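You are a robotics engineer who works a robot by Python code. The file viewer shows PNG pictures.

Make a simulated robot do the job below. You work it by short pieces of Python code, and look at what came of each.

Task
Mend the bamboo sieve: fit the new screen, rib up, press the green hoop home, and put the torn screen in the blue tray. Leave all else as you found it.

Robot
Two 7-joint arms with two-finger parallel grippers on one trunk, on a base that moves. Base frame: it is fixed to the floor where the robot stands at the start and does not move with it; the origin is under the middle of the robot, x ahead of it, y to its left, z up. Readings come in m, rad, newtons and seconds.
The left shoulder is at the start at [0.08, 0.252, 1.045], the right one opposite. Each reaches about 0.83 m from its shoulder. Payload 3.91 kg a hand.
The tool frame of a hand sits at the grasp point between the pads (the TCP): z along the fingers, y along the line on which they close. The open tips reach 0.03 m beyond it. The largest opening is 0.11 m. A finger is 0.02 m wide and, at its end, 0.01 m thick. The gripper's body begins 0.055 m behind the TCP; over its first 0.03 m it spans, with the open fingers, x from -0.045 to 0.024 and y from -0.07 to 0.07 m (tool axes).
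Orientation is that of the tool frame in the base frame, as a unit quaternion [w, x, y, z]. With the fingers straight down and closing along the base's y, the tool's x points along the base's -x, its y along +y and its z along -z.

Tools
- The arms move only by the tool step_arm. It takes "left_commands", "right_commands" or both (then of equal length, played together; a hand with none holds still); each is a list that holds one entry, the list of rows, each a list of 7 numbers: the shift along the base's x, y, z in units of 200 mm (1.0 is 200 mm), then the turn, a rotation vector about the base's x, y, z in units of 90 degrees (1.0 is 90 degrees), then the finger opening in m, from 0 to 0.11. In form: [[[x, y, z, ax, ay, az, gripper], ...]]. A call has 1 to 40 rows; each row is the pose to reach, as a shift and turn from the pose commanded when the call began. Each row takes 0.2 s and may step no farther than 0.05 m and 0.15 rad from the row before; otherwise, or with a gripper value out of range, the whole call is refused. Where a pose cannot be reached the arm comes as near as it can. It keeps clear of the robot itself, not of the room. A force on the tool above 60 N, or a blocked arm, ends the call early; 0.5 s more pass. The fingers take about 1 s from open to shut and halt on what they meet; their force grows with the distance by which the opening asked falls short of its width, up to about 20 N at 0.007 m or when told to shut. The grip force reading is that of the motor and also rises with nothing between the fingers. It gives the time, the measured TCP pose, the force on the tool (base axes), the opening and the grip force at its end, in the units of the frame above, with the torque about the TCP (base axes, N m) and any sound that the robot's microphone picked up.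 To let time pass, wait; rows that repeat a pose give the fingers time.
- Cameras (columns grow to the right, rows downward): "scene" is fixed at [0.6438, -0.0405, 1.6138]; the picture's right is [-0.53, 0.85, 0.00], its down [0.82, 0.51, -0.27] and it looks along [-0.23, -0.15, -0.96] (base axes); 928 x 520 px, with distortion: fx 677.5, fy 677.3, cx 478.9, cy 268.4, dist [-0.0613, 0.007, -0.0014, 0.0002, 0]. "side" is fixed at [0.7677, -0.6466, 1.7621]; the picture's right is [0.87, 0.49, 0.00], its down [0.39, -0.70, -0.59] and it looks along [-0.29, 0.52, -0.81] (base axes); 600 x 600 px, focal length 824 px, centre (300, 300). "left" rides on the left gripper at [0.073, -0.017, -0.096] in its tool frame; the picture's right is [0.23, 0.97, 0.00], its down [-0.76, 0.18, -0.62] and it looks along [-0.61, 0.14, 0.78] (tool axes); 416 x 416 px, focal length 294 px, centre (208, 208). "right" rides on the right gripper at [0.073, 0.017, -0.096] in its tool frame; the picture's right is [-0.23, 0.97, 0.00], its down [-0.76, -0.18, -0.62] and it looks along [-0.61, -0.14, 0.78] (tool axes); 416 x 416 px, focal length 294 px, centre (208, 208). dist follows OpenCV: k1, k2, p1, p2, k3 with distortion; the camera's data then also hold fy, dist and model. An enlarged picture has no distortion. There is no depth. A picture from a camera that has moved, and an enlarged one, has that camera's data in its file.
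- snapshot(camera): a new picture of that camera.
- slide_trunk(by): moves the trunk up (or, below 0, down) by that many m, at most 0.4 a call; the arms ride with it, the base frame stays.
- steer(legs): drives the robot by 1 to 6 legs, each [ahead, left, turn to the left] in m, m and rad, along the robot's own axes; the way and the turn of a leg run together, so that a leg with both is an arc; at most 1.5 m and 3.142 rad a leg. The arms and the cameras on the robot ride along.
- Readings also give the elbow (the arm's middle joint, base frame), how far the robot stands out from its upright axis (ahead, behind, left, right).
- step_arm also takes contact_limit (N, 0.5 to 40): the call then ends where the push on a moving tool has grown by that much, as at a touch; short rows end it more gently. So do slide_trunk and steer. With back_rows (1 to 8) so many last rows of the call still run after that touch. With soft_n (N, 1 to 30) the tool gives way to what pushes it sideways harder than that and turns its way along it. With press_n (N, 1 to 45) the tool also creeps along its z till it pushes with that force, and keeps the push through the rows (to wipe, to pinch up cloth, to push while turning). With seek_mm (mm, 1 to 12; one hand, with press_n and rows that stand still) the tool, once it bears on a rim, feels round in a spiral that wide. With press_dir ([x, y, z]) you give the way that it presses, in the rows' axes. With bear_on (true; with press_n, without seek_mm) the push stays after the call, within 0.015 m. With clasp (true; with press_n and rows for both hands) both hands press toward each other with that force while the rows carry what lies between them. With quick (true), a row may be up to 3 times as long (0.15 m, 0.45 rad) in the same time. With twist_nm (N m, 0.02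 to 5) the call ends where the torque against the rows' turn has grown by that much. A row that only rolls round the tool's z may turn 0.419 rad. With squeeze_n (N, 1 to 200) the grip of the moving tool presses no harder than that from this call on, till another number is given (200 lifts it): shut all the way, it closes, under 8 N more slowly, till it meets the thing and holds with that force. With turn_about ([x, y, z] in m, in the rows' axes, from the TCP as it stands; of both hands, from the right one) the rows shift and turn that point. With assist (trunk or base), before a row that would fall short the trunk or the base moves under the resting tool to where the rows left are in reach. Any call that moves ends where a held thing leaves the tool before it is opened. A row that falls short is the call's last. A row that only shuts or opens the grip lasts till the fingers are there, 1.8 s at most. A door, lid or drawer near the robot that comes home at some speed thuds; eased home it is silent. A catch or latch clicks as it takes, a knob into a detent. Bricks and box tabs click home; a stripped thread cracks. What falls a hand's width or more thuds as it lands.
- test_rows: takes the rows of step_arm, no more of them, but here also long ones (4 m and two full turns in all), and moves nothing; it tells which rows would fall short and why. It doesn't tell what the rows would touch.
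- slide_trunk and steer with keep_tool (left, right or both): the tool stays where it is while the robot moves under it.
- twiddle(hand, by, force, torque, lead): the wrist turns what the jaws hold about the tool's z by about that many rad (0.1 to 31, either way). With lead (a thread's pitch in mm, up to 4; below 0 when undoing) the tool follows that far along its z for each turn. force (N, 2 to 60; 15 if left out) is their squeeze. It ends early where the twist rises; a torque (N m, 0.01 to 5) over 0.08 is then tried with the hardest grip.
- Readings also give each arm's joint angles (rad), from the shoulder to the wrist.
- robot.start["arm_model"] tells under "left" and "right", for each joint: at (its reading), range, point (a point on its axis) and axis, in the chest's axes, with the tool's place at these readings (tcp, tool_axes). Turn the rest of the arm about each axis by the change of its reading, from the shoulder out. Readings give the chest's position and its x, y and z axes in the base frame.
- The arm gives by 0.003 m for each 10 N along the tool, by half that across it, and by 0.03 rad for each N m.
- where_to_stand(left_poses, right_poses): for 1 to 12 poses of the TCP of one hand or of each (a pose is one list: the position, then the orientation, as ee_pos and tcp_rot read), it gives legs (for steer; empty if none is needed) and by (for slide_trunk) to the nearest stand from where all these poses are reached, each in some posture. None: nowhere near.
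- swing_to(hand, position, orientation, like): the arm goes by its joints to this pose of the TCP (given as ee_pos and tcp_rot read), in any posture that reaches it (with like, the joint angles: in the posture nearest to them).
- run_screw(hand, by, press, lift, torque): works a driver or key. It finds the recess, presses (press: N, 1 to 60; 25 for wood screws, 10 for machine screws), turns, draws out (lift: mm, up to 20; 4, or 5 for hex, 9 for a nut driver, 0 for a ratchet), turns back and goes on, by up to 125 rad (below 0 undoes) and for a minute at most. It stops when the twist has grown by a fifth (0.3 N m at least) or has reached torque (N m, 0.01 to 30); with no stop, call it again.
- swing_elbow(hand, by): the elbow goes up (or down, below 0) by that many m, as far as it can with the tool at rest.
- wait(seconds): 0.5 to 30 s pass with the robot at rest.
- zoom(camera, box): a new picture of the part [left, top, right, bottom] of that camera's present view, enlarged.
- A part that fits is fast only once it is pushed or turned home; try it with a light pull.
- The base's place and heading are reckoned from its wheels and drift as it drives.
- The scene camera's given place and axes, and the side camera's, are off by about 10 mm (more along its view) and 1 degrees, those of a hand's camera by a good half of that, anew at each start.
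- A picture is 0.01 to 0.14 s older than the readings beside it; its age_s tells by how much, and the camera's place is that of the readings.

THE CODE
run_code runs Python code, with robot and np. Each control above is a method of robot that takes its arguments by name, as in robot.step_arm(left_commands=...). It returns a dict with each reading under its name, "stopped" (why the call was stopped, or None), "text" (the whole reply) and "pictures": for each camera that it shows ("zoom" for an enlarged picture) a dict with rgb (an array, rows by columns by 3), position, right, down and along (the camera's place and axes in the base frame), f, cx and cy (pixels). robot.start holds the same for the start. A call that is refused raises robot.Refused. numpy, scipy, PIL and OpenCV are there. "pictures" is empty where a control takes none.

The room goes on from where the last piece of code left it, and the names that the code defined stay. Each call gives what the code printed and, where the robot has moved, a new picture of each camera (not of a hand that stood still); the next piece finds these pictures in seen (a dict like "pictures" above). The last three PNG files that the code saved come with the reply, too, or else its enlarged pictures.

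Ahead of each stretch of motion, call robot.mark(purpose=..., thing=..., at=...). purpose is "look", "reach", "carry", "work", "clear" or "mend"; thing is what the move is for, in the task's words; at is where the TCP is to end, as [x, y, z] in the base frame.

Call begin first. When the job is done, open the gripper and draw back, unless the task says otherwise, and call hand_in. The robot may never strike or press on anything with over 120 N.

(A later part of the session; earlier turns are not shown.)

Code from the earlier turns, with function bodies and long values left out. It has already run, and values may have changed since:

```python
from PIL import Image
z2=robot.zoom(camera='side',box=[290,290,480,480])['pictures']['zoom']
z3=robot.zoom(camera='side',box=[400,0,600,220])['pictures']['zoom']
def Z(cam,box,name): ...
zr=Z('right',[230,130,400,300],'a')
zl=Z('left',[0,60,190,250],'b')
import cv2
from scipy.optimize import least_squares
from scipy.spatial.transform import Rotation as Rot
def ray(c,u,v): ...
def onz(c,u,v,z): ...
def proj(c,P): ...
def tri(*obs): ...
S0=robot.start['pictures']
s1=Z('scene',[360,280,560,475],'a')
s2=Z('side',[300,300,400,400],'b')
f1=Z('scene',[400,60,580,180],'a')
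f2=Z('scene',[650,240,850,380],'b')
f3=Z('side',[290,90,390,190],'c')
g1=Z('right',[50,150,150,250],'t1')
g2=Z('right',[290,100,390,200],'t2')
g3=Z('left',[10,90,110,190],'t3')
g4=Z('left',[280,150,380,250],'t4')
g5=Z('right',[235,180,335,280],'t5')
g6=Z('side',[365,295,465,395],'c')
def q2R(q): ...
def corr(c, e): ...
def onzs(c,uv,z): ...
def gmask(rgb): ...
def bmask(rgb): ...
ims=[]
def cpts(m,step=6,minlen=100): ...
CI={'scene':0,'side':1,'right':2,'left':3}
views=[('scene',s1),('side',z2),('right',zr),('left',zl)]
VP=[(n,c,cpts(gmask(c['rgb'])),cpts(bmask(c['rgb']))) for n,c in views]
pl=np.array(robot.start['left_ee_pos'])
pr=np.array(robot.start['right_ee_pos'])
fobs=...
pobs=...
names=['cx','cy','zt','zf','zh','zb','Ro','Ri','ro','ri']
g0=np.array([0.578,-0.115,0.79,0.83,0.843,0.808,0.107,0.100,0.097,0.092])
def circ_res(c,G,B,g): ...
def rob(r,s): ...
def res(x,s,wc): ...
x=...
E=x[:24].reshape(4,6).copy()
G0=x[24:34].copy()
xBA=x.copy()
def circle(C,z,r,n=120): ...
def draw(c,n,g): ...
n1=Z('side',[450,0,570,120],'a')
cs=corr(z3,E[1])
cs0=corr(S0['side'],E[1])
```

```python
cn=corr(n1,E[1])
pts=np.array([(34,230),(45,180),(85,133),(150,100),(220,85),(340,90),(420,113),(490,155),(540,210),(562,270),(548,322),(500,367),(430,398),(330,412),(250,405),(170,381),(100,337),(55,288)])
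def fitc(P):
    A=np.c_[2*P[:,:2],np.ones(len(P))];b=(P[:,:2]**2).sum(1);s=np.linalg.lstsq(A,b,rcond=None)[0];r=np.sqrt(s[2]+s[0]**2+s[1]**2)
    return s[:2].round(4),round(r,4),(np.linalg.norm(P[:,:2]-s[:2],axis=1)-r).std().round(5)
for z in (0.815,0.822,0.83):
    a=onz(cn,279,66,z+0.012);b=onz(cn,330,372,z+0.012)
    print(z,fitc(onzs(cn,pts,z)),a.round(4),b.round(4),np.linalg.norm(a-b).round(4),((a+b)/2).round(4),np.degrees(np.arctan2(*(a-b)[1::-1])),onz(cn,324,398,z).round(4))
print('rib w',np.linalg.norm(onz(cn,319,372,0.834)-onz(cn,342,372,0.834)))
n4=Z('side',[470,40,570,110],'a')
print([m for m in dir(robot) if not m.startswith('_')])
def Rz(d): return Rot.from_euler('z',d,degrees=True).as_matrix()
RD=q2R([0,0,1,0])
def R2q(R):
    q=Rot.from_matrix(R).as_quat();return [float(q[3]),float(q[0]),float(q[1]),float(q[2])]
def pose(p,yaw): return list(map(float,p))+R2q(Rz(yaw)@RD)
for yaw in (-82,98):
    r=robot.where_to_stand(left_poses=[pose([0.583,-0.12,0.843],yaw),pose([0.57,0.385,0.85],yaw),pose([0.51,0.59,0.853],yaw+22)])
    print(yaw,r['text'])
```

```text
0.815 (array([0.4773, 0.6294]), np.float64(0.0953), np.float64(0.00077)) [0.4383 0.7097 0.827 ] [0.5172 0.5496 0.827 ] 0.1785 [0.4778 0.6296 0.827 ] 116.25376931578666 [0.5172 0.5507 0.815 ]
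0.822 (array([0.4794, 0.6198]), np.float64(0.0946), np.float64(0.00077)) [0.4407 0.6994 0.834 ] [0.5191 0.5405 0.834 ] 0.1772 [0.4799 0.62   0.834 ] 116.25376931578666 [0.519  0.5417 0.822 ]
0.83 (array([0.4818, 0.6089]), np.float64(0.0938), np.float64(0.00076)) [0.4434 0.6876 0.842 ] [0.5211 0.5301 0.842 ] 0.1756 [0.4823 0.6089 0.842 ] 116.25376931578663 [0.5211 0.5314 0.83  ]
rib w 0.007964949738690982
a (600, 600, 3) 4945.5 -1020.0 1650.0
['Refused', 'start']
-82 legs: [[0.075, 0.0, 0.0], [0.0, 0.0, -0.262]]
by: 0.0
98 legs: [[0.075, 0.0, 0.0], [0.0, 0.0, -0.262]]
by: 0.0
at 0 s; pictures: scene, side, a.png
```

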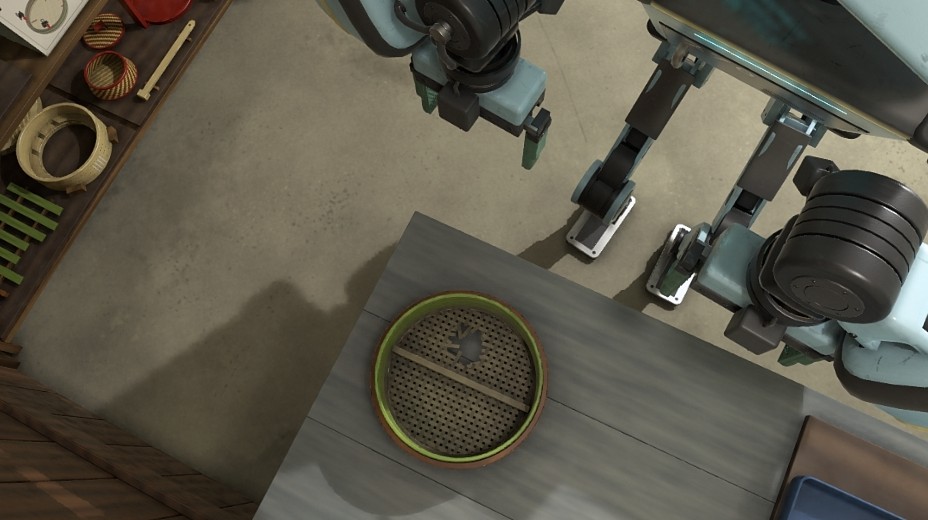

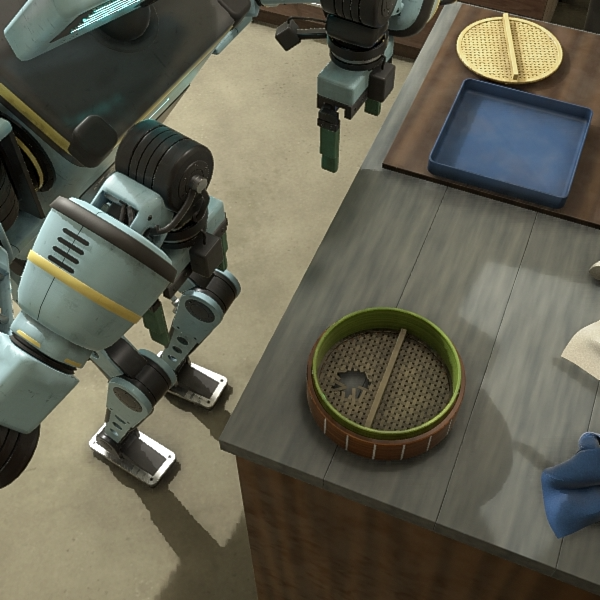

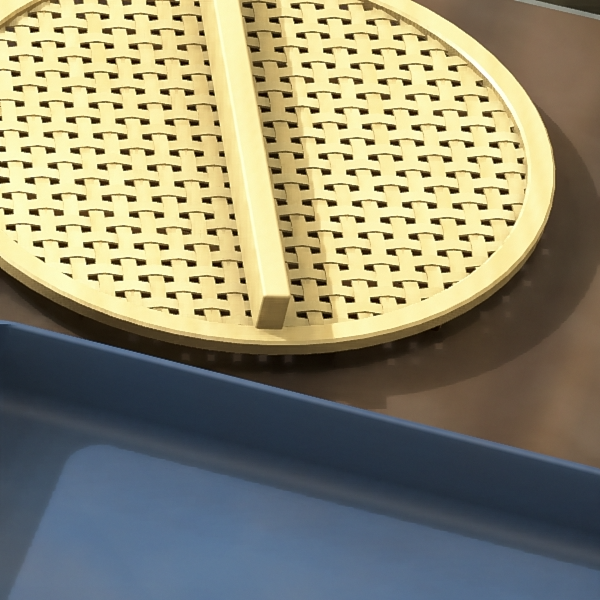

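```python
last=robot.start
CMD={h:{'p':np.array(robot.start[h+'_ee_pos'],float),'R':q2R(robot.start[h+'_tcp_rot']),'g':0.11} for h in ('left','right')}
def row(h,p,R,g):
    c=CMD[h]
    return [float(v) for v in np.r_[(np.array(p)-c['p'])/0.2,Rot.from_matrix(R@c['R'].T).as_rotvec()/(np.pi/2),g]]
def Y(d): return Rz(d)@RD
for sh in ([0,0,0],[0.06,0,0],[0.06,-0.06,0]):
    sh=np.array(sh)
    rows=[row('left',np.array(p)-sh,Y(y),0.04) for p,y in (([0.55,0.05,0.98],50),([0.583,-0.12,0.93],98),([0.583,-0.12,0.843],98),([0.583,-0.12,0.93],98),([0.57,0.385,0.93],98),([0.57,0.385,0.85],98),([0.48,0.615,0.93],116),([0.48,0.615,0.855],116))]
    print(sh,robot.test_rows(left_commands=[rows])['text'])
rows=[row('right',np.array(p),Y(y),0.04) for p,y in (([0.583,-0.212,0.95],0),([0.583,-0.212,0.875],0),([0.523,-0.212,0.875],0),([0.523,-0.212,0.95],0),([0.523,-0.45,0.95],0))]
print(robot.test_rows(right_commands=[rows])['text'])
```

```text
[0 0 0] left hand would fall short: row 2, 3, 4 (row 2: the arm would meet the robot's body; short by 0.03 m and 0.14 rad; another posture of the arm reaches the last pose; with assist the robot looks for a place from which the rows are in reach)
[0.06 0.   0.  ] every row is in reach
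[ 0.06 -0.06  0.  ] every row is in reach
every row is in reach
at 0 s; pictures: scene, side
```

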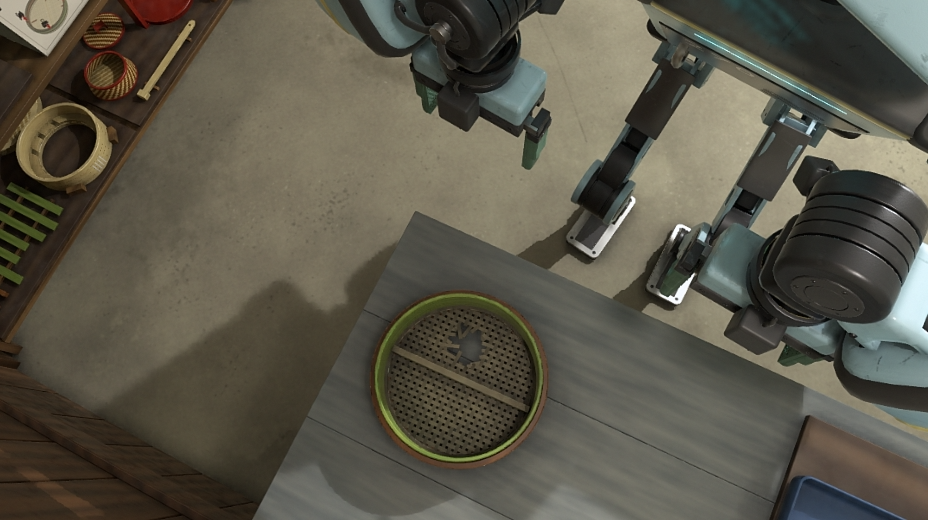

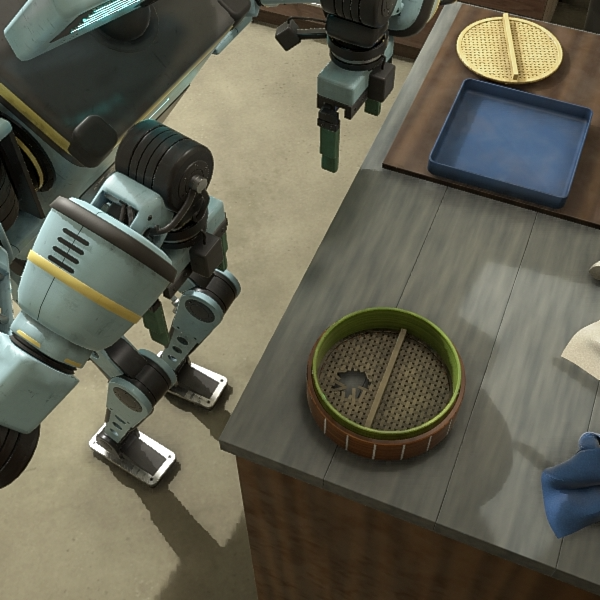

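```python
def show(r,hs=('left','right')):
    global last
    last=r
    print('t',r['t'],'stopped',r['stopped'])
    for h in hs:
        if h+'_ee_pos' in r:
            R=q2R(r[h+'_tcp_rot'])
            print(h,r[h+'_ee_pos'],'eul',Rot.from_matrix(R@RD.T).as_euler('zyx',degrees=True).round(1),'F',r[h+'_ft_force'],'T',r[h+'_wrist_torque'],'w',r[h+'_width'],'gf',r[h+'_finger_force'],'q',r[h+'_joint angles'])
    for l in r['text'].split('\n'):
        if not l.startswith(('left_','right_','t:','trunk','stands','chest','robot x')): print('  >',l)
robot.mark(purpose='reach',thing='green hoop',at=[0.46,-0.263,1.011])
r=robot.steer(legs=[[0.09,-0.04,0.0]])
print(r['text']);last=r
```

```text
t: 1.7
left_ee_pos: [0.5133, 0.0374, 1.047]
left_tcp_rot: [0.0, -0.001, 1.0, 0.0]
left_ft_force: [0.3, 0.2, 0.1]
left_wrist_torque: [0.0, -0.01, 0.03]
left_width: 0.1101
left_finger_force: 0.0
left_joint angles: [2.281, 0.384, -1.117, 1.857, -1.293, 2.011, -1.578]
left_elbow: [0.4833, 0.3134, 1.0987]
right_ee_pos: [0.4595, -0.2616, 1.0097]
right_tcp_rot: [0.0, 0.0, 1.0, 0.0]
right_ft_force: [0.2, 1.1, -0.6]
right_wrist_torque: [0.05, -0.02, 0.0]
right_width: 0.1098
right_finger_force: 0.2
right_joint angles: [2.152, 0.874, -0.995, 2.246, 1.957, -2.011, 1.461]
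right_elbow: [0.4025, -0.5308, 1.0601]
trunk travel left (down, up): [-0.306, 0.208]
robot x, y, heading: [0.0876, -0.0385, -0.003]
stands out: [0.483, 0.315, 0.421, 0.566]
chest position: [0.1517, -0.0389, 1.0559]
chest axes: [[0.8362, 0.0005, -0.5485], [-0.0006, 1.0, -0.0001], [0.5485, 0.0004, 0.8362]]
at 2 s; pictures: scene, right, left, side
```

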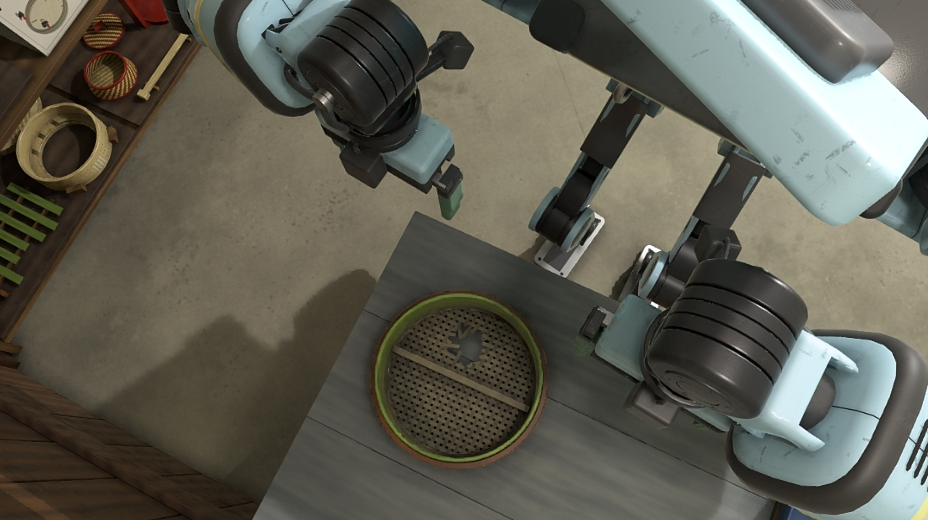

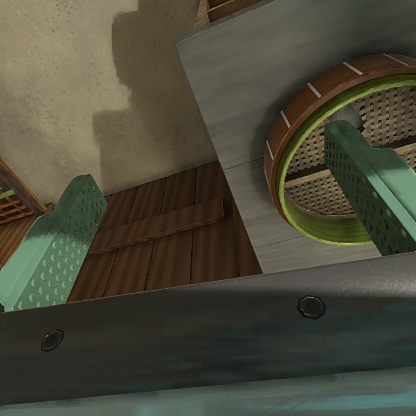

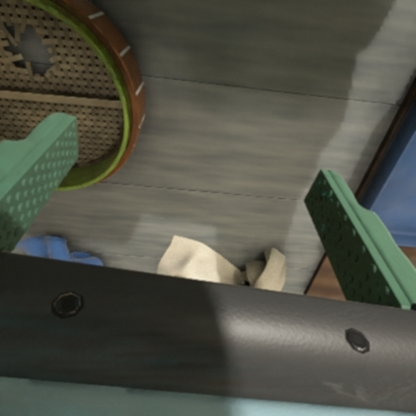

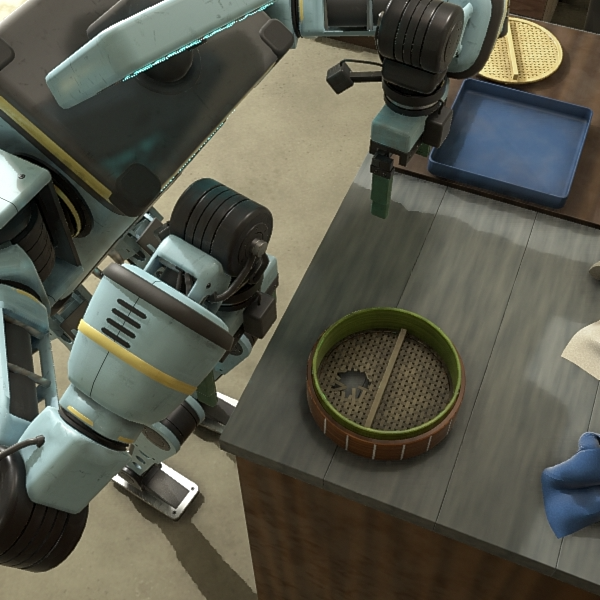

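```python
S1=dict(seen);st1=last
print(S1['scene']['position'],S1['side']['position'])
h1=Z('right',[216,45,416,245],'t1');h2=Z('left',[0,0,200,200],'t2')
def fit_centre(n,c,g,free=(0,1)):
    G=cpts(gmask(c['rgb']),3);B=cpts(bmask(c['rgb']),3);cc=corr(c,E[CI[n]])
    def f(d,s):
        gg=g.copy();gg[:2]+=d[:2]
        if len(d)>2: gg[2:6]+=d[2]
        return rob(circ_res(cc,G,B,gg),s)
    d=np.zeros(len(free))
    for s in (0.003,0.0015,0.0007): d=least_squares(f,d,args=(s,),x_scale=0.01).x
    return d.round(4)
for n,c in (('right',h1),('left',h2)): print(n,fit_centre(n,c,G0),fit_centre(n,c,G0,(0,1,2)))
k1=Z('scene',[400,160,520,240],'t3');k2=Z('side',[350,130,450,230],'t4')
def tips(r,h):
    p=np.array(r[h+'_ee_pos']);R=q2R(r[h+'_tcp_rot']);w=r[h+'_width']/2+0.0008
    return np.array([p+R@[sx*0.0098,sy*w,0.0297] for sx in (-1,1) for sy in (-1,1)])
def dots(c,n,P,im=None):
    im=c['rgb'].copy() if im is None else im
    for u,v in proj(corr(c,E[CI[n]]),P): cv2.circle(im,(int(u),int(v)),2,(255,0,0),-1)
    return im
Image.fromarray(np.hstack([draw(h1,'right',G0),draw(h2,'left',G0)])).save('a.png')
Image.fromarray(dots(k1,'scene',tips(last,'right'))).save('b.png')
Image.fromarray(dots(k2,'side',tips(last,'left'))).save('c.png')
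```

```text
[ 0.6438 -0.0405  1.6138] [ 0.7677 -0.6466  1.7621]
t1 (416, 416, 3) 612.6 -16.6 339.0
t2 (416, 416, 3) 612.6 432.6 432.6
right [-0.0008 -0.0001] [-0.     -0.     -0.0014]
left [ 0.0014 -0.0001] [ 0.0016 -0.0001 -0.0004]
t3 (518, 928, 3) 4376.2 586.4 701.6
t4 (600, 600, 3) 4945.5 -300.0 1020.0
at 2 s; pictures: a.png, b.png, c.png
```

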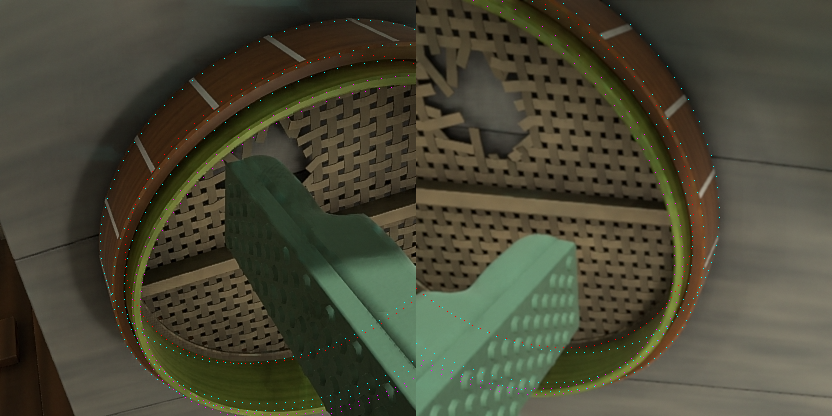

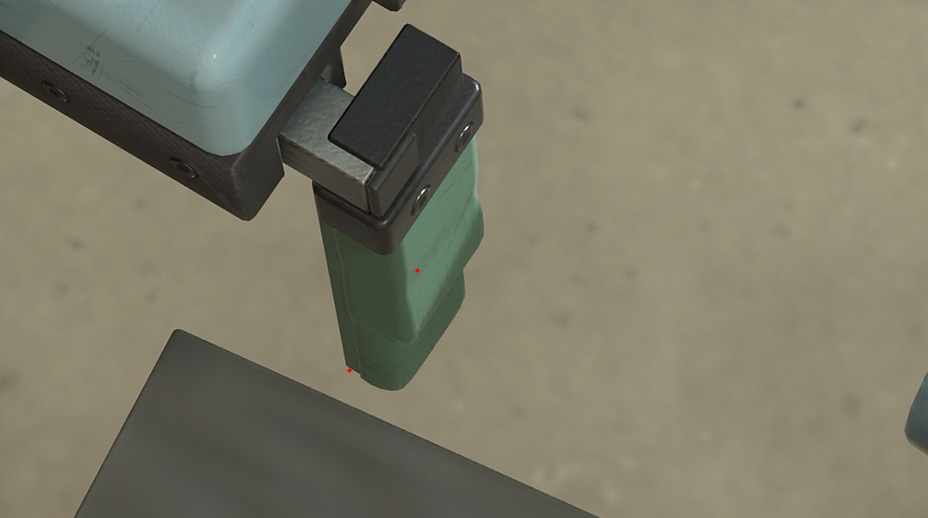

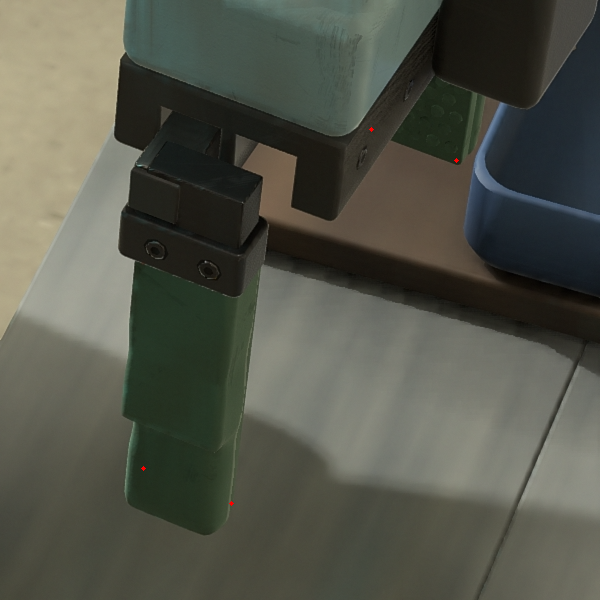

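```python
from scipy.spatial.transform import Slerp
from scipy.ndimage import gaussian_filter1d
def sync(h,r=None):
    r=r or last
    CMD[h]['p']=np.array(r[h+'_ee_pos'],float);CMD[h]['R']=q2R(r[h+'_tcp_rot'])
for h in CMD: sync(h)
CMD['left']['p'][2]=1.0464;CMD['right']['p'][2]=1.0104
def dense(h,wps,blend):
    c=CMD[h];W=[(c['p'],c['R'],c['g'])]+[(np.array(p,float),R,g) for p,R,g in wps]
    V=np.array([np.r_[p,Rot.from_matrix(R@c['R'].T).as_rotvec(),g] for p,R,g in W])
    d=np.diff(V,axis=0);L=np.maximum.reduce([np.linalg.norm(d[:,:3],axis=1),np.linalg.norm(d[:,3:6],axis=1)/3,np.full(len(d),1e-5)])
    s=np.r_[0,np.cumsum(L)];n=max(int(s[-1]/0.0005),20);t=np.linspace(0,s[-1],n)
    D=np.stack([np.interp(t,s,V[:,i]) for i in range(7)],1)
    if len(wps)>1 and blend>0:
        P=np.vstack([2*D[0]-D[:0:-1],D,2*D[-1]-D[-2::-1]])
        D=gaussian_filter1d(P,blend/(s[-1]/n),axis=0)[n-1:2*n-1];D[0]=V[0];D[-1]=V[-1]
    return D,s[-1]
def plan(step=0.04,blend=0.012,hold=0,**hw):
    DD={h:dense(h,w,blend) for h,w in hw.items()}
    L=max(v[1] for v in DD.values())
    for N in range(1,41-hold):
        w=np.minimum(np.minimum(np.arange(1,N+1),np.arange(N,0,-1))/2.5,1)
        if L*w.max()/w.sum()<=step: break
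    u=np.cumsum(w)/w.sum();out={}
    for h,(D,_) in DD.items():
        X=np.stack([np.interp(u,np.linspace(0,1,len(D)),D[:,i]) for i in range(7)],1)
        X[:,:3]=(X[:,:3]-CMD[h]['p'])/0.2;X[:,3:6]/=np.pi/2;X[:,6]=np.clip(X[:,6],0,0.11)
        rows=X.tolist();out[h+'_commands']=[rows+[rows[-1]]*hold]
    return out
def go(step=0.04,blend=0.012,hold=0,opts={},test=False,**hw):
    a=plan(step,blend,hold,**hw)
    if test:
        t=robot.test_rows(**a)['text']
        if 'every row' not in t: raise RuntimeError(t)
    r=robot.step_arm(**a,**opts)
    show(r,tuple(hw))
    for h,w in hw.items():
        CMD[h]['g']=w[-1][2]
        if r['stopped'] or any(k in opts for k in ('press_n','soft_n')): sync(h,r)
        else: CMD[h]['p']=np.array(w[-1][0],float);CMD[h]['R']=w[-1][1]
    return r
C=np.array([0.583,-0.120]);RM=0.0924
GR=np.array([C[0],C[1]-RM,0.876])
robot.mark(purpose='reach',thing='green hoop',at=GR.tolist())
r=go(right=[(GR+[0,0,0.065],Y(0),0.03),(GR+[0,0,0.025],Y(0),0.03)],test=True)
m1=Z('right',[120,40,416,290],'t1');m2=Z('side',[290,330,450,490],'t2')
print(fit_centre('right',m1,G0),fit_centre('right',m1,G0,(0,1,2)))
Image.fromarray(dots(m1,'right',tips(r,'right'),draw(m1,'right',G0))).resize((832,832)).save('a.png')
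Image.fromarray(dots(m2,'side',tips(r,'right'))).save('b.png')
```

```text
t 3.5 stopped None
right [0.5832, -0.2139, 0.9023] eul [0.1 0.  0.1] F [0.4, -0.7, -0.8] T [0.02, 0.02, -0.01] w 0.0303 gf 0.0 q [2.155, 0.707, -1.433, 1.89, 1.62, -1.702, 1.185]
  > right joints allow a turn about the tool's z of: [1.745, -4.189]
t1 (416, 416, 3) 413.9 123.7 268.4
t2 (600, 600, 3) 3090.9 37.5 -112.5
[-0.0014  0.0006] [ 0.0013 -0.0001 -0.0035]
at 3 s; pictures: scene, right, side, t2.png, a.png, b.png
```

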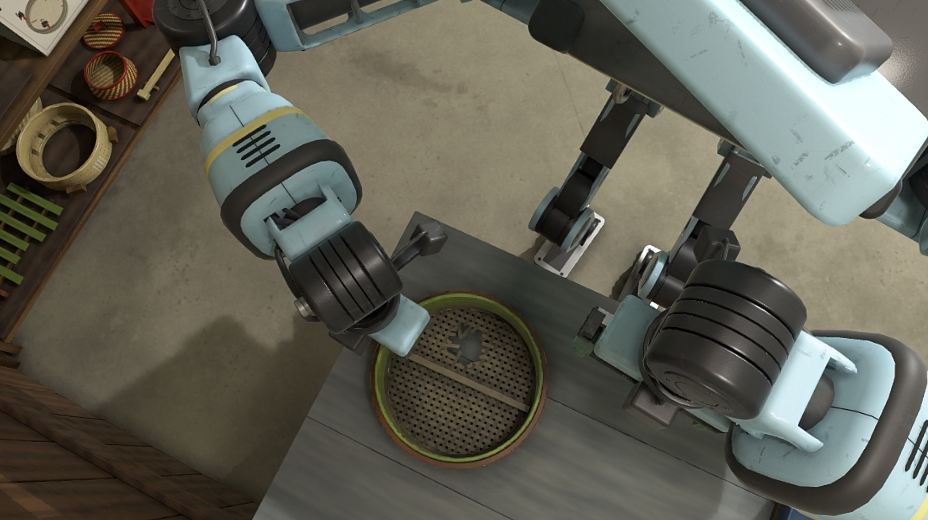

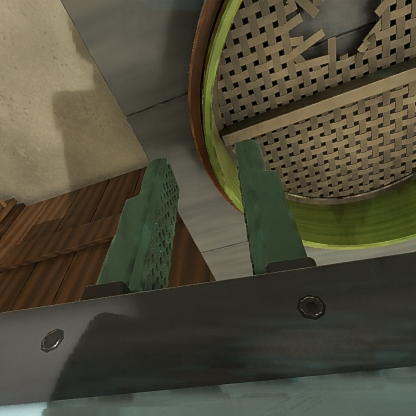

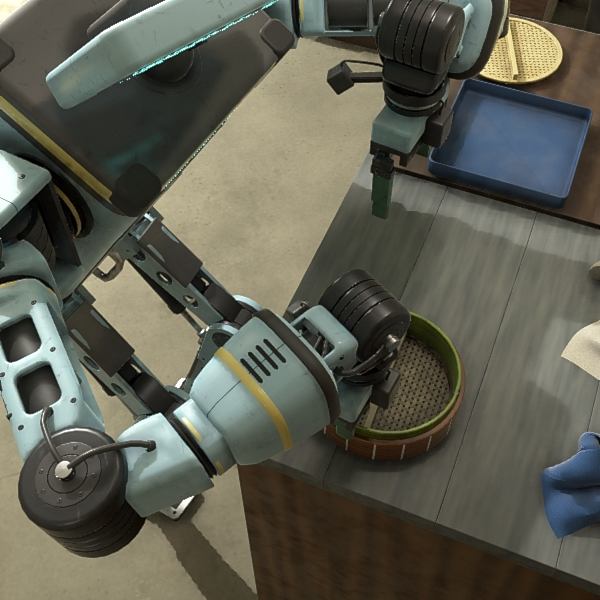

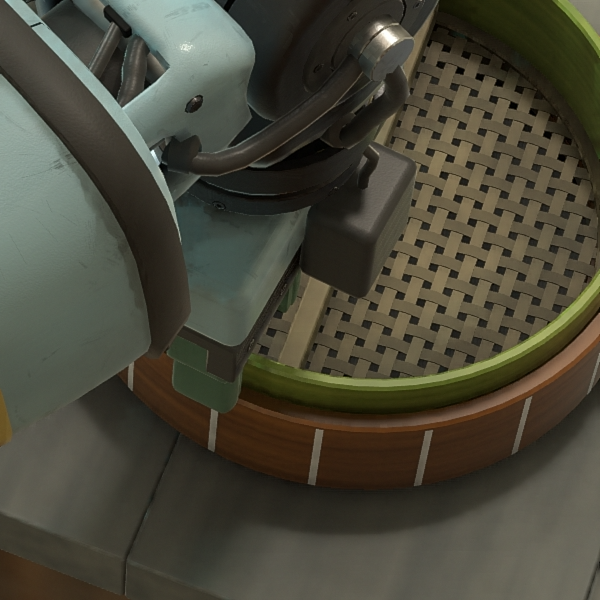

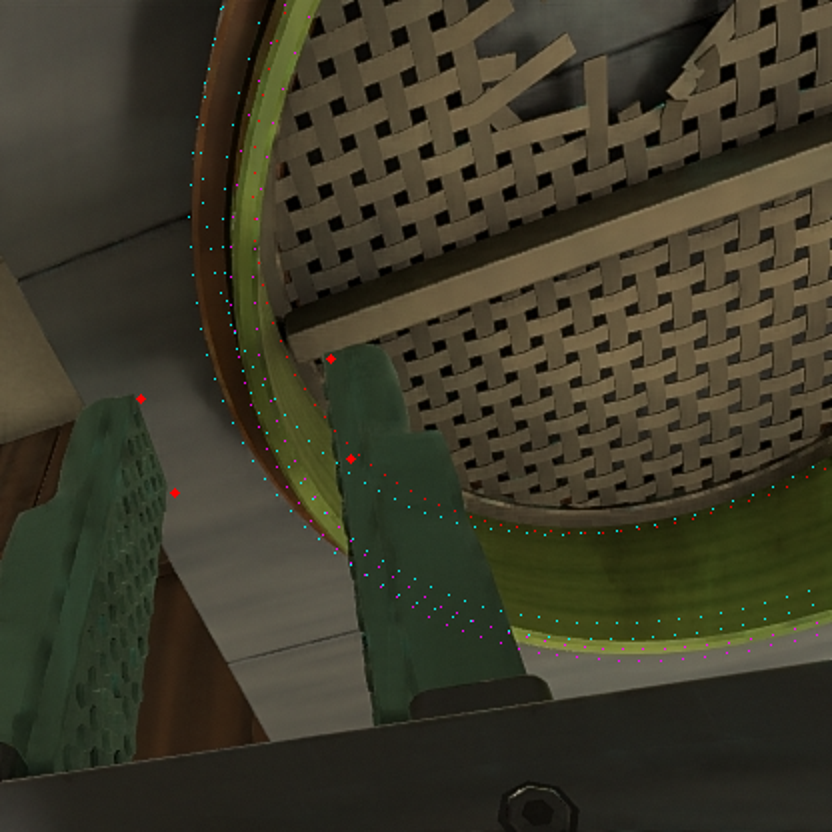

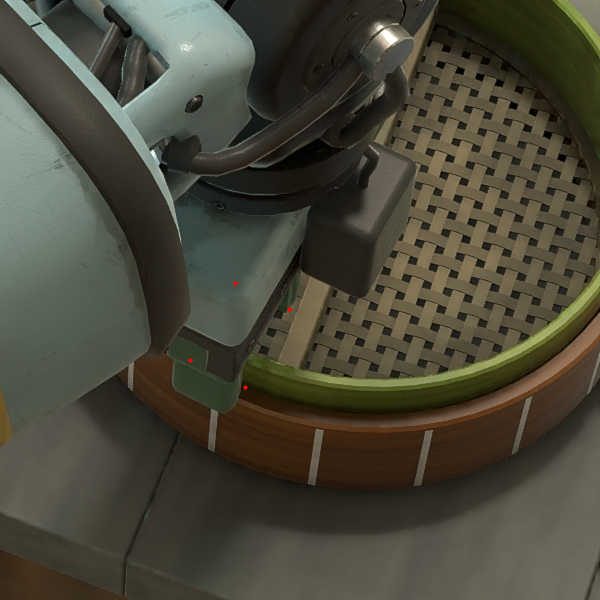

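```python
st2=last
def nz(c,d):
    c=dict(c);c['position']=c['position']+d;return c
# stations: per-reading noise index
V2=[('scene',s1,None),('side',z2,None),('right',zr,0),('left',zl,1),('right',h1,2),('left',h2,3),('right',m1,4)]
VP2=[(n,c,k,cpts(gmask(c['rgb'])),cpts(bmask(c['rgb']))) for n,c,k in V2]
ST=[(robot.start,'right'),(robot.start,'left'),(st1,'right'),(st1,'left'),(st2,'right')]
fobs2=[(n,c,0 if p is pr else 1,sx,sy,u,v) for n,c,p,sx,sy,u,v in fobs]+[('scene',k1,2,1,1,346,366),('side',k2,3,1,1,462,165),('side',k2,3,1,-1,233,508),('side',m2,4,1,1,291,311),('side',m2,4,1,-1,241,392),('right',m1,4,-1,-1,68,197),('right',m1,4,1,-1,84,244),('right',m1,4,-1,1,163,177)]
pobs2={'ribm':[('scene',s1,None,286,181),('right',g5,0,97,267),('right',m1,4,146,175)],
'corner':[('scene',k1,None,176,329),('side',S0['side'],None,220,440),('right',S0['right'],0,166,137),('right',S1['right'],2,176,42)],
'tab1':[('scene',s1,None,462,175),('side',s2,None,323,529),('right',g5,0,297,110),('right',m1,4,298,28.5),('left',h2,3,47,118)],
'tab2':[('scene',s1,None,466,153),('side',s2,None,280,524),('right',g5,0,281,104),('right',m1,4,285.5,21.5),('left',h2,3,31,94)]}
def res2(x,s,wc):
    E=x[:24].reshape(4,6);g=x[24:34];fw,fl,fy=x[34:37];N=x[37:52].reshape(5,3);dr=np.r_[x[52:54],0];X=x[54:].reshape(-1,3)
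    out=[(E[:2,:3]/[0.007,0.007,0.012]).ravel(),(E[:2,3:]/0.012).ravel(),(E[2:,:3]/[0.004,0.004,0.006]).ravel(),(E[2:,3:]/0.007).ravel(),[(fw-0.01)/0.001,(fl-0.03)/0.0003,(fy)/0.0007],N.ravel()/0.0007,dr/0.002]
    off=lambda k: np.zeros(3) if k is None else N[k]+(dr if k<2 else 0)
    for n,c,k,sx,sy,u,v in fobs2:
        r,h=ST[k];P=np.array(r[h+'_ee_pos'])+q2R(r[h+'_tcp_rot'])@[-sx*fw,sy*(r[h+'_width']/2+fy),fl]
        if n!=h: P=P+off(k)
        out.append((proj(corr(c,E[CI[n]]),P)[0]-[u,v])/2.5)
    for i,(_,ob) in enumerate(pobs2.items()):
        for n,c,k,u,v in ob: out.append((proj(nz(corr(c,E[CI[n]]),off(k)),X[i])[0]-[u,v])/1.5)
    out.append([(X[1,2]-g[2])/0.001])
    for n,c,k,G,B in VP2: out.append(wc*rob(circ_res(nz(corr(c,E[CI[n]]),off(k)),G,B,g),s))
    return np.concatenate(out)
x=np.r_[xBA[:34],0.01,0.03,0.0,np.zeros(17),xBA[37:40],xBA[43:52]]
for s,wc in ((0.002,0.5),(0.001,0.5),(0.0006,0.5)):
    sol=least_squares(res2,x,args=(s,wc),x_scale=0.01);x=sol.x
    print(round(sol.cost,1),dict(zip(names,x[24:34].round(4).tolist())))
print(x[:24].reshape(4,6).round(4),x[34:37].round(4));print(x[37:52].reshape(5,3).round(4),x[52:54].round(4));print(x[54:].reshape(-1,3).round(4))
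print('sd',np.sqrt(np.diag(np.linalg.inv(sol.jac.T@sol.jac)))[24:34].round(4))
```

```text
402.1 {'cx': 0.5833, 'cy': -0.1194, 'zt': 0.8012, 'zf': 0.8439, 'zh': 0.8578, 'zb': 0.8135, 'Ro': 0.1016, 'Ri': 0.0963, 'ro': 0.0941, 'ri': 0.0905}
593.7 {'cx': 0.5833, 'cy': -0.1196, 'zt': 0.8009, 'zf': 0.8439, 'zh': 0.8581, 'zb': 0.8142, 'Ro': 0.1016, 'Ri': 0.096, 'ro': 0.0941, 'ri': 0.0902}
770.7 {'cx': 0.5833, 'cy': -0.1197, 'zt': 0.8008, 'zf': 0.844, 'zh': 0.8583, 'zb': 0.8147, 'Ro': 0.1016, 'Ri': 0.0958, 'ro': 0.094, 'ri': 0.0901}
[[-0.0005  0.0034 -0.0026  0.0059 -0.0157 -0.0018]
 [-0.0162  0.008   0.007   0.0023  0.0027  0.0044]
 [ 0.0023 -0.0016  0.0024 -0.0048 -0.008  -0.0018]
 [ 0.0029  0.0019  0.0074  0.0056  0.001   0.0033]] [0.0099 0.03   0.001 ]
[[ 0.0003 -0.     -0.0005]
 [-0.0003 -0.      0.0002]
 [ 0.0008  0.      0.0011]
 [ 0.      0.0001 -0.0009]
 [-0.0009  0.0001  0.0002]] [ 0.0007 -0.0003]
[[ 0.5955 -0.2063  0.823 ]
 [ 0.4309 -0.2867  0.8003]
 [ 0.5509 -0.1408  0.8138]
 [ 0.5436 -0.1462  0.8177]]
sd [0.0005 0.0005 0.0008 0.0007 0.0007 0.0008 0.0002 0.0002 0.0002 0.0002]
at 3 s; pictures: none, as the robot has not moved
```

```python
E=x[:24].reshape(4,6).copy();G0=x[24:34].copy()
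r=go(right=[(GR,Y(0),0.022)],step=0.012,opts=dict(contact_limit=6))
if not r['stopped']:
    r=go(right=[(GR,Y(0),0.0)],hold=2)
    rg=r
    Z('right',[120,100,300,280],'a')
    robot.mark(purpose='work',thing='green hoop',at=(GR+[0,0,0.01]).tolist())
    r=go(right=[(GR+[0,0,0.01],Y(0),0.0)],step=0.004,hold=2,opts=dict(contact_limit=15))
    Z('right',[120,100,300,280],'b');Z('side',[300,300,480,480],'c')
```

```text
t 5.1 stopped None
right [0.584, -0.2125, 0.8774] eul [0.1 0.  0.2] F [-0.1, 0.8, -0.4] T [0.01, 0.02, -0.01] w 0.0226 gf 0.0 q [2.11, 0.709, -1.45, 1.897, 1.573, -1.667, 1.187]
  > right joints allow a turn about the tool's z of: [1.745, -4.189]
t 6.5 stopped None
right [0.5839, -0.2124, 0.8775] eul [0.1 0.  0.1] F [-0.6, 0.6, -0.2] T [-0.01, 0.03, 0.02] w 0.0037 gf 19.7 q [2.11, 0.709, -1.45, 1.897, 1.573, -1.667, 1.185]
  > right joints allow a turn about the tool's z of: [1.745, -4.189]
a (416, 416, 3) 680.6 203.4 249.6
t 7.9 stopped None
right [0.5831, -0.2123, 0.8863] eul [ 0.1  0.1 -0.1] F [-0.3, -0.2, -3.1] T [-0.2, 0.0, 0.0] w 0.0039 gf 20.5 q [2.145, 0.707, -1.466, 1.895, 1.597, -1.672, 1.189]
  > right joints allow a turn about the tool's z of: [1.745, -4.189]
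b (416, 416, 3) 680.6 203.4 249.6
c (600, 600, 3) 2747.5 0.0 0.0
at 8 s; pictures: scene, right, side, a.png, b.png, c.png
```

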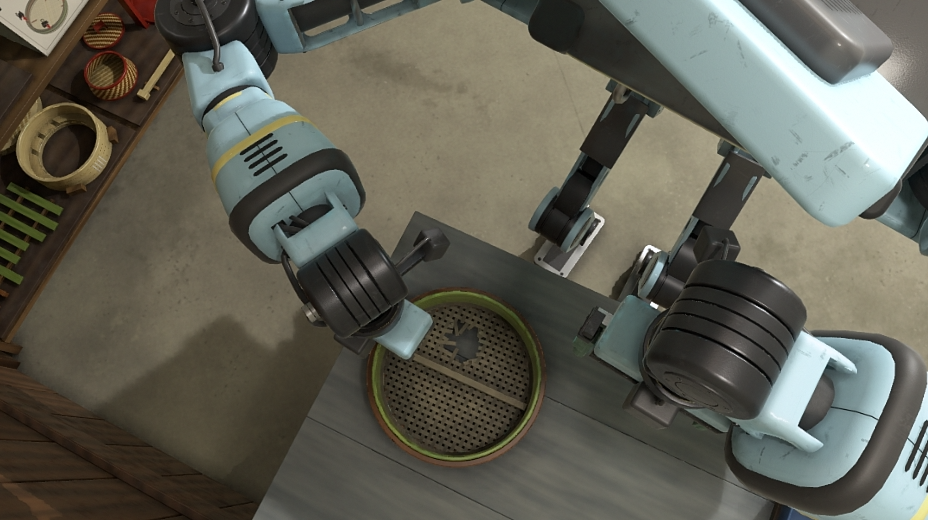

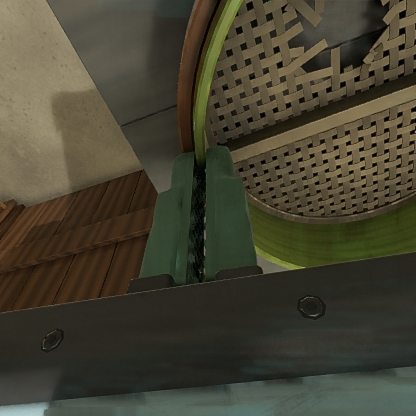

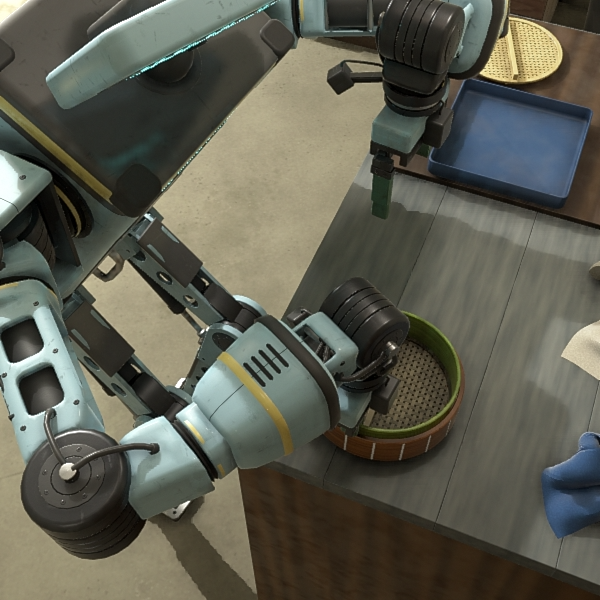

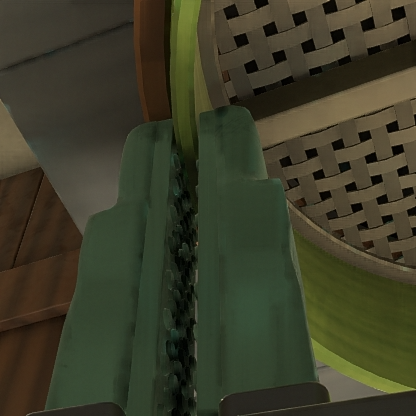

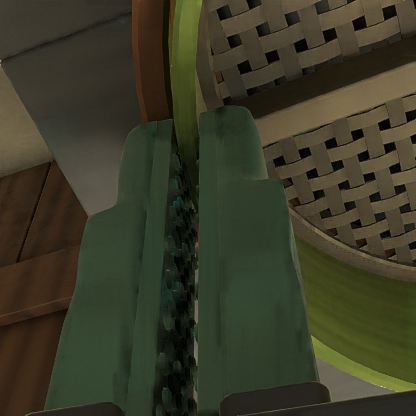

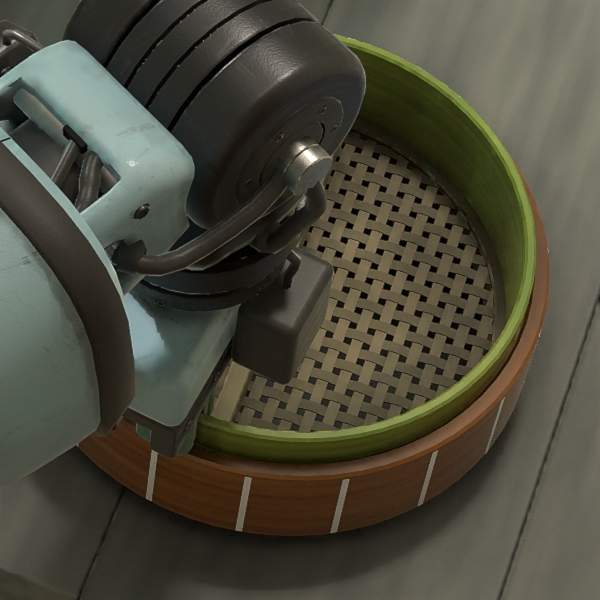

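```python
def Rx(d): return Rot.from_euler('x',d,degrees=True).as_matrix()
RL=Rz(8)@Rx(-10)@RD
print(RL[:,2])
tip=np.array([0.5797,-0.095,0.824])
HL=tip-0.03*RL[:,2]
lw=[(HL+[-0.004,0.015,0.085],RL,0.0),(HL+[0,0,0.008],RL,0.0)]
print(robot.test_rows(**plan(left=[lw[0],(HL-[0,0,0.01],RL,0.0)],right=[(GR,Y(0),0.0)]))['text'])
robot.mark(purpose='reach',thing='bamboo sieve',at=HL.tolist())
r=go(left=lw,right=[(GR,Y(0),0.0)],test=True)
Z('left',[60,60,330,330],'a');Z('right',[150,20,416,286],'b')
```

```text
[ 0.02416716 -0.17195825 -0.98480775]
every row is in reach
t 9.9 stopped None
left [0.5793, -0.088, 0.8611] eul [ 7.9 -1.4 -9.9] F [-0.5, -0.6, -0.9] T [-0.03, 0.01, 0.02] w 0.0 gf 14.2 q [2.128, 0.183, -1.532, 1.613, -1.593, 1.429, -1.574]
right [0.5838, -0.2123, 0.8777] eul [0.1 0.1 0.1] F [-0.2, 0.9, -0.5] T [-0.01, 0.02, 0.04] w 0.0037 gf 20.1 q [2.128, 0.71, -1.47, 1.895, 1.583, -1.655, 1.185]
  > left joints allow a turn about the tool's z of: [1.396, -4.538]
  > right joints allow a turn about the tool's z of: [1.745, -4.189]
a (416, 416, 3) 453.7 228.0 228.0
b (416, 416, 3) 460.6 90.7 294.0
at 10 s; pictures: scene, right, left, side, a.png, b.png
```

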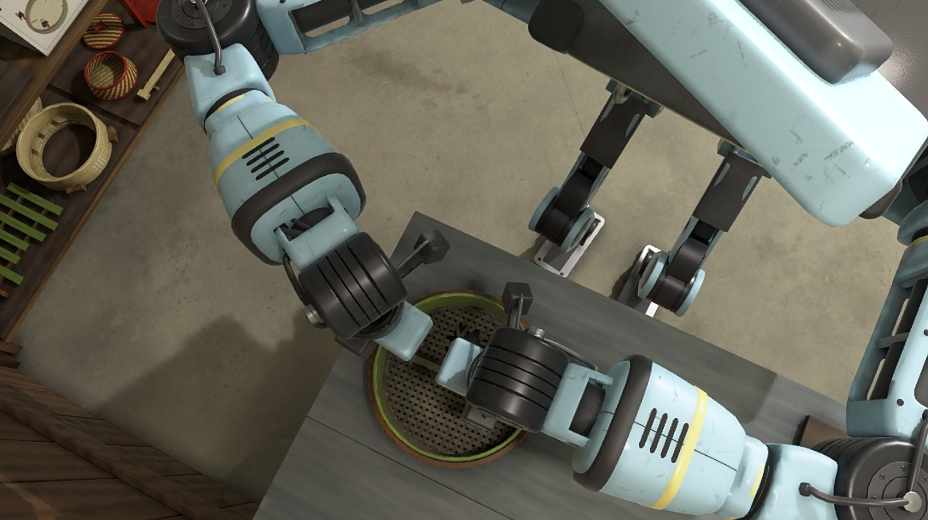

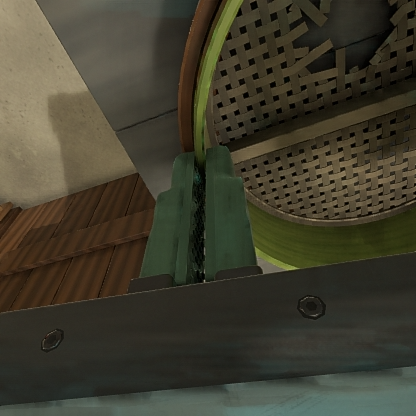

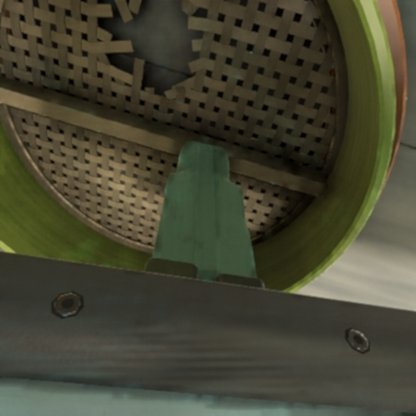

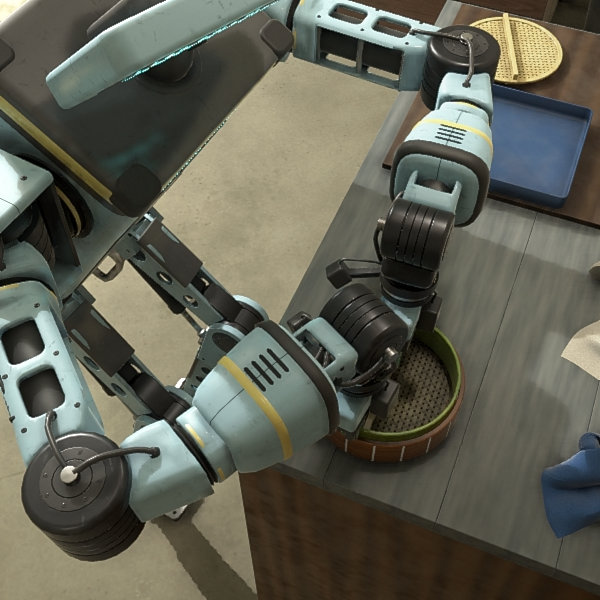

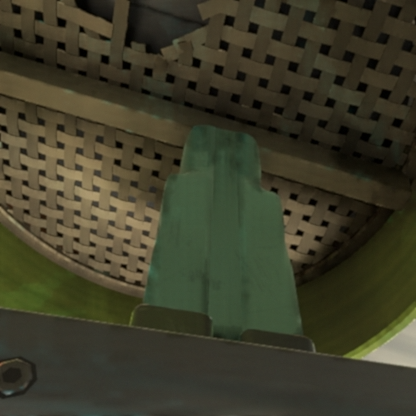

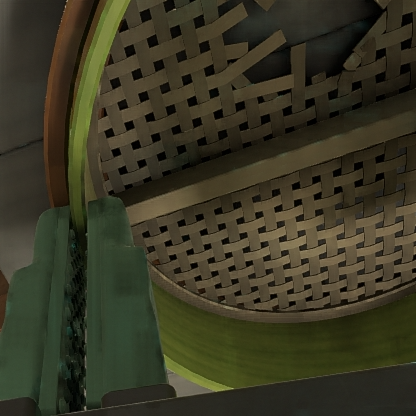

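```python
cl=corr(seen['left'],E[3])
print([onz(cl,u,v,0.824).round(4) for u,v in ((10,97),(160,143),(320,189))], fit_centre('left',seen['left'],G0))
robot.mark(purpose='work',thing='bamboo sieve',at=HL.tolist())
r=robot.step_arm(left_commands=[[[0,0,0,0,0,0,0.0]]*2],press_n=20,press_dir=[0,0,-1],bear_on=True)
show(r);sync('left')
robot.mark(purpose='work',thing='green hoop',at=(GR+[0,0,0.014]).tolist())
r=go(right=[(GR+[0,0,0.014],Y(0),0.0)],step=0.003,hold=0,opts=dict(contact_limit=25))
show(r,('left',))
Z('right',[120,100,300,280],'b');Z('side',[300,300,480,480],'c')
```

```text
[array([ 0.5922, -0.1919,  0.824 ]), array([ 0.5828, -0.1173,  0.824 ]), array([ 0.5713, -0.0376,  0.824 ])] [-0.0005 -0.0027]
t 10.6 stopped None
left [0.5798, -0.0886, 0.8565] eul [  7.8  -1.6 -10.2] F [-1.4, 1.7, 12.7] T [0.11, 0.06, 0.02] w 0.0 gf 14.0 q [2.119, 0.183, -1.538, 1.614, -1.606, 1.419, -1.574]
right [0.5838, -0.2123, 0.8777] eul [ 0.1  0.1 -0. ] F [1.5, -0.4, -1.2] T [0.0, 0.01, -0.02] w 0.0037 gf 19.9 q [2.126, 0.709, -1.471, 1.894, 1.581, -1.655, 1.183]
  > left joints allow a turn about the tool's z of: [1.396, -4.538]
t 12.9 stopped None
right [0.5834, -0.2122, 0.8904] eul [ 0.  -0.1  0.1] F [-0.3, -0.2, -0.8] T [-0.04, 0.0, 0.04] w 0.0037 gf 19.9 q [2.145, 0.707, -1.456, 1.892, 1.602, -1.677, 1.185]
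  > right joints allow a turn about the tool's z of: [1.745, -4.189]
  > heard: pop
t 12.9 stopped None
left [0.5797, -0.0886, 0.8564] eul [  7.8  -1.7 -10.2] F [-0.9, 2.0, 20.0] T [0.15, 0.08, -0.01] w 0.0 gf 14.9 q [2.117, 0.183, -1.538, 1.613, -1.607, 1.419, -1.574]
  > right joints allow a turn about the tool's z of: [1.745, -4.189]
  > heard: pop
b (416, 416, 3) 680.6 203.4 249.6
c (600, 600, 3) 2747.5 0.0 0.0
at 13 s; pictures: scene, right, left, side, b.png, c.png
```

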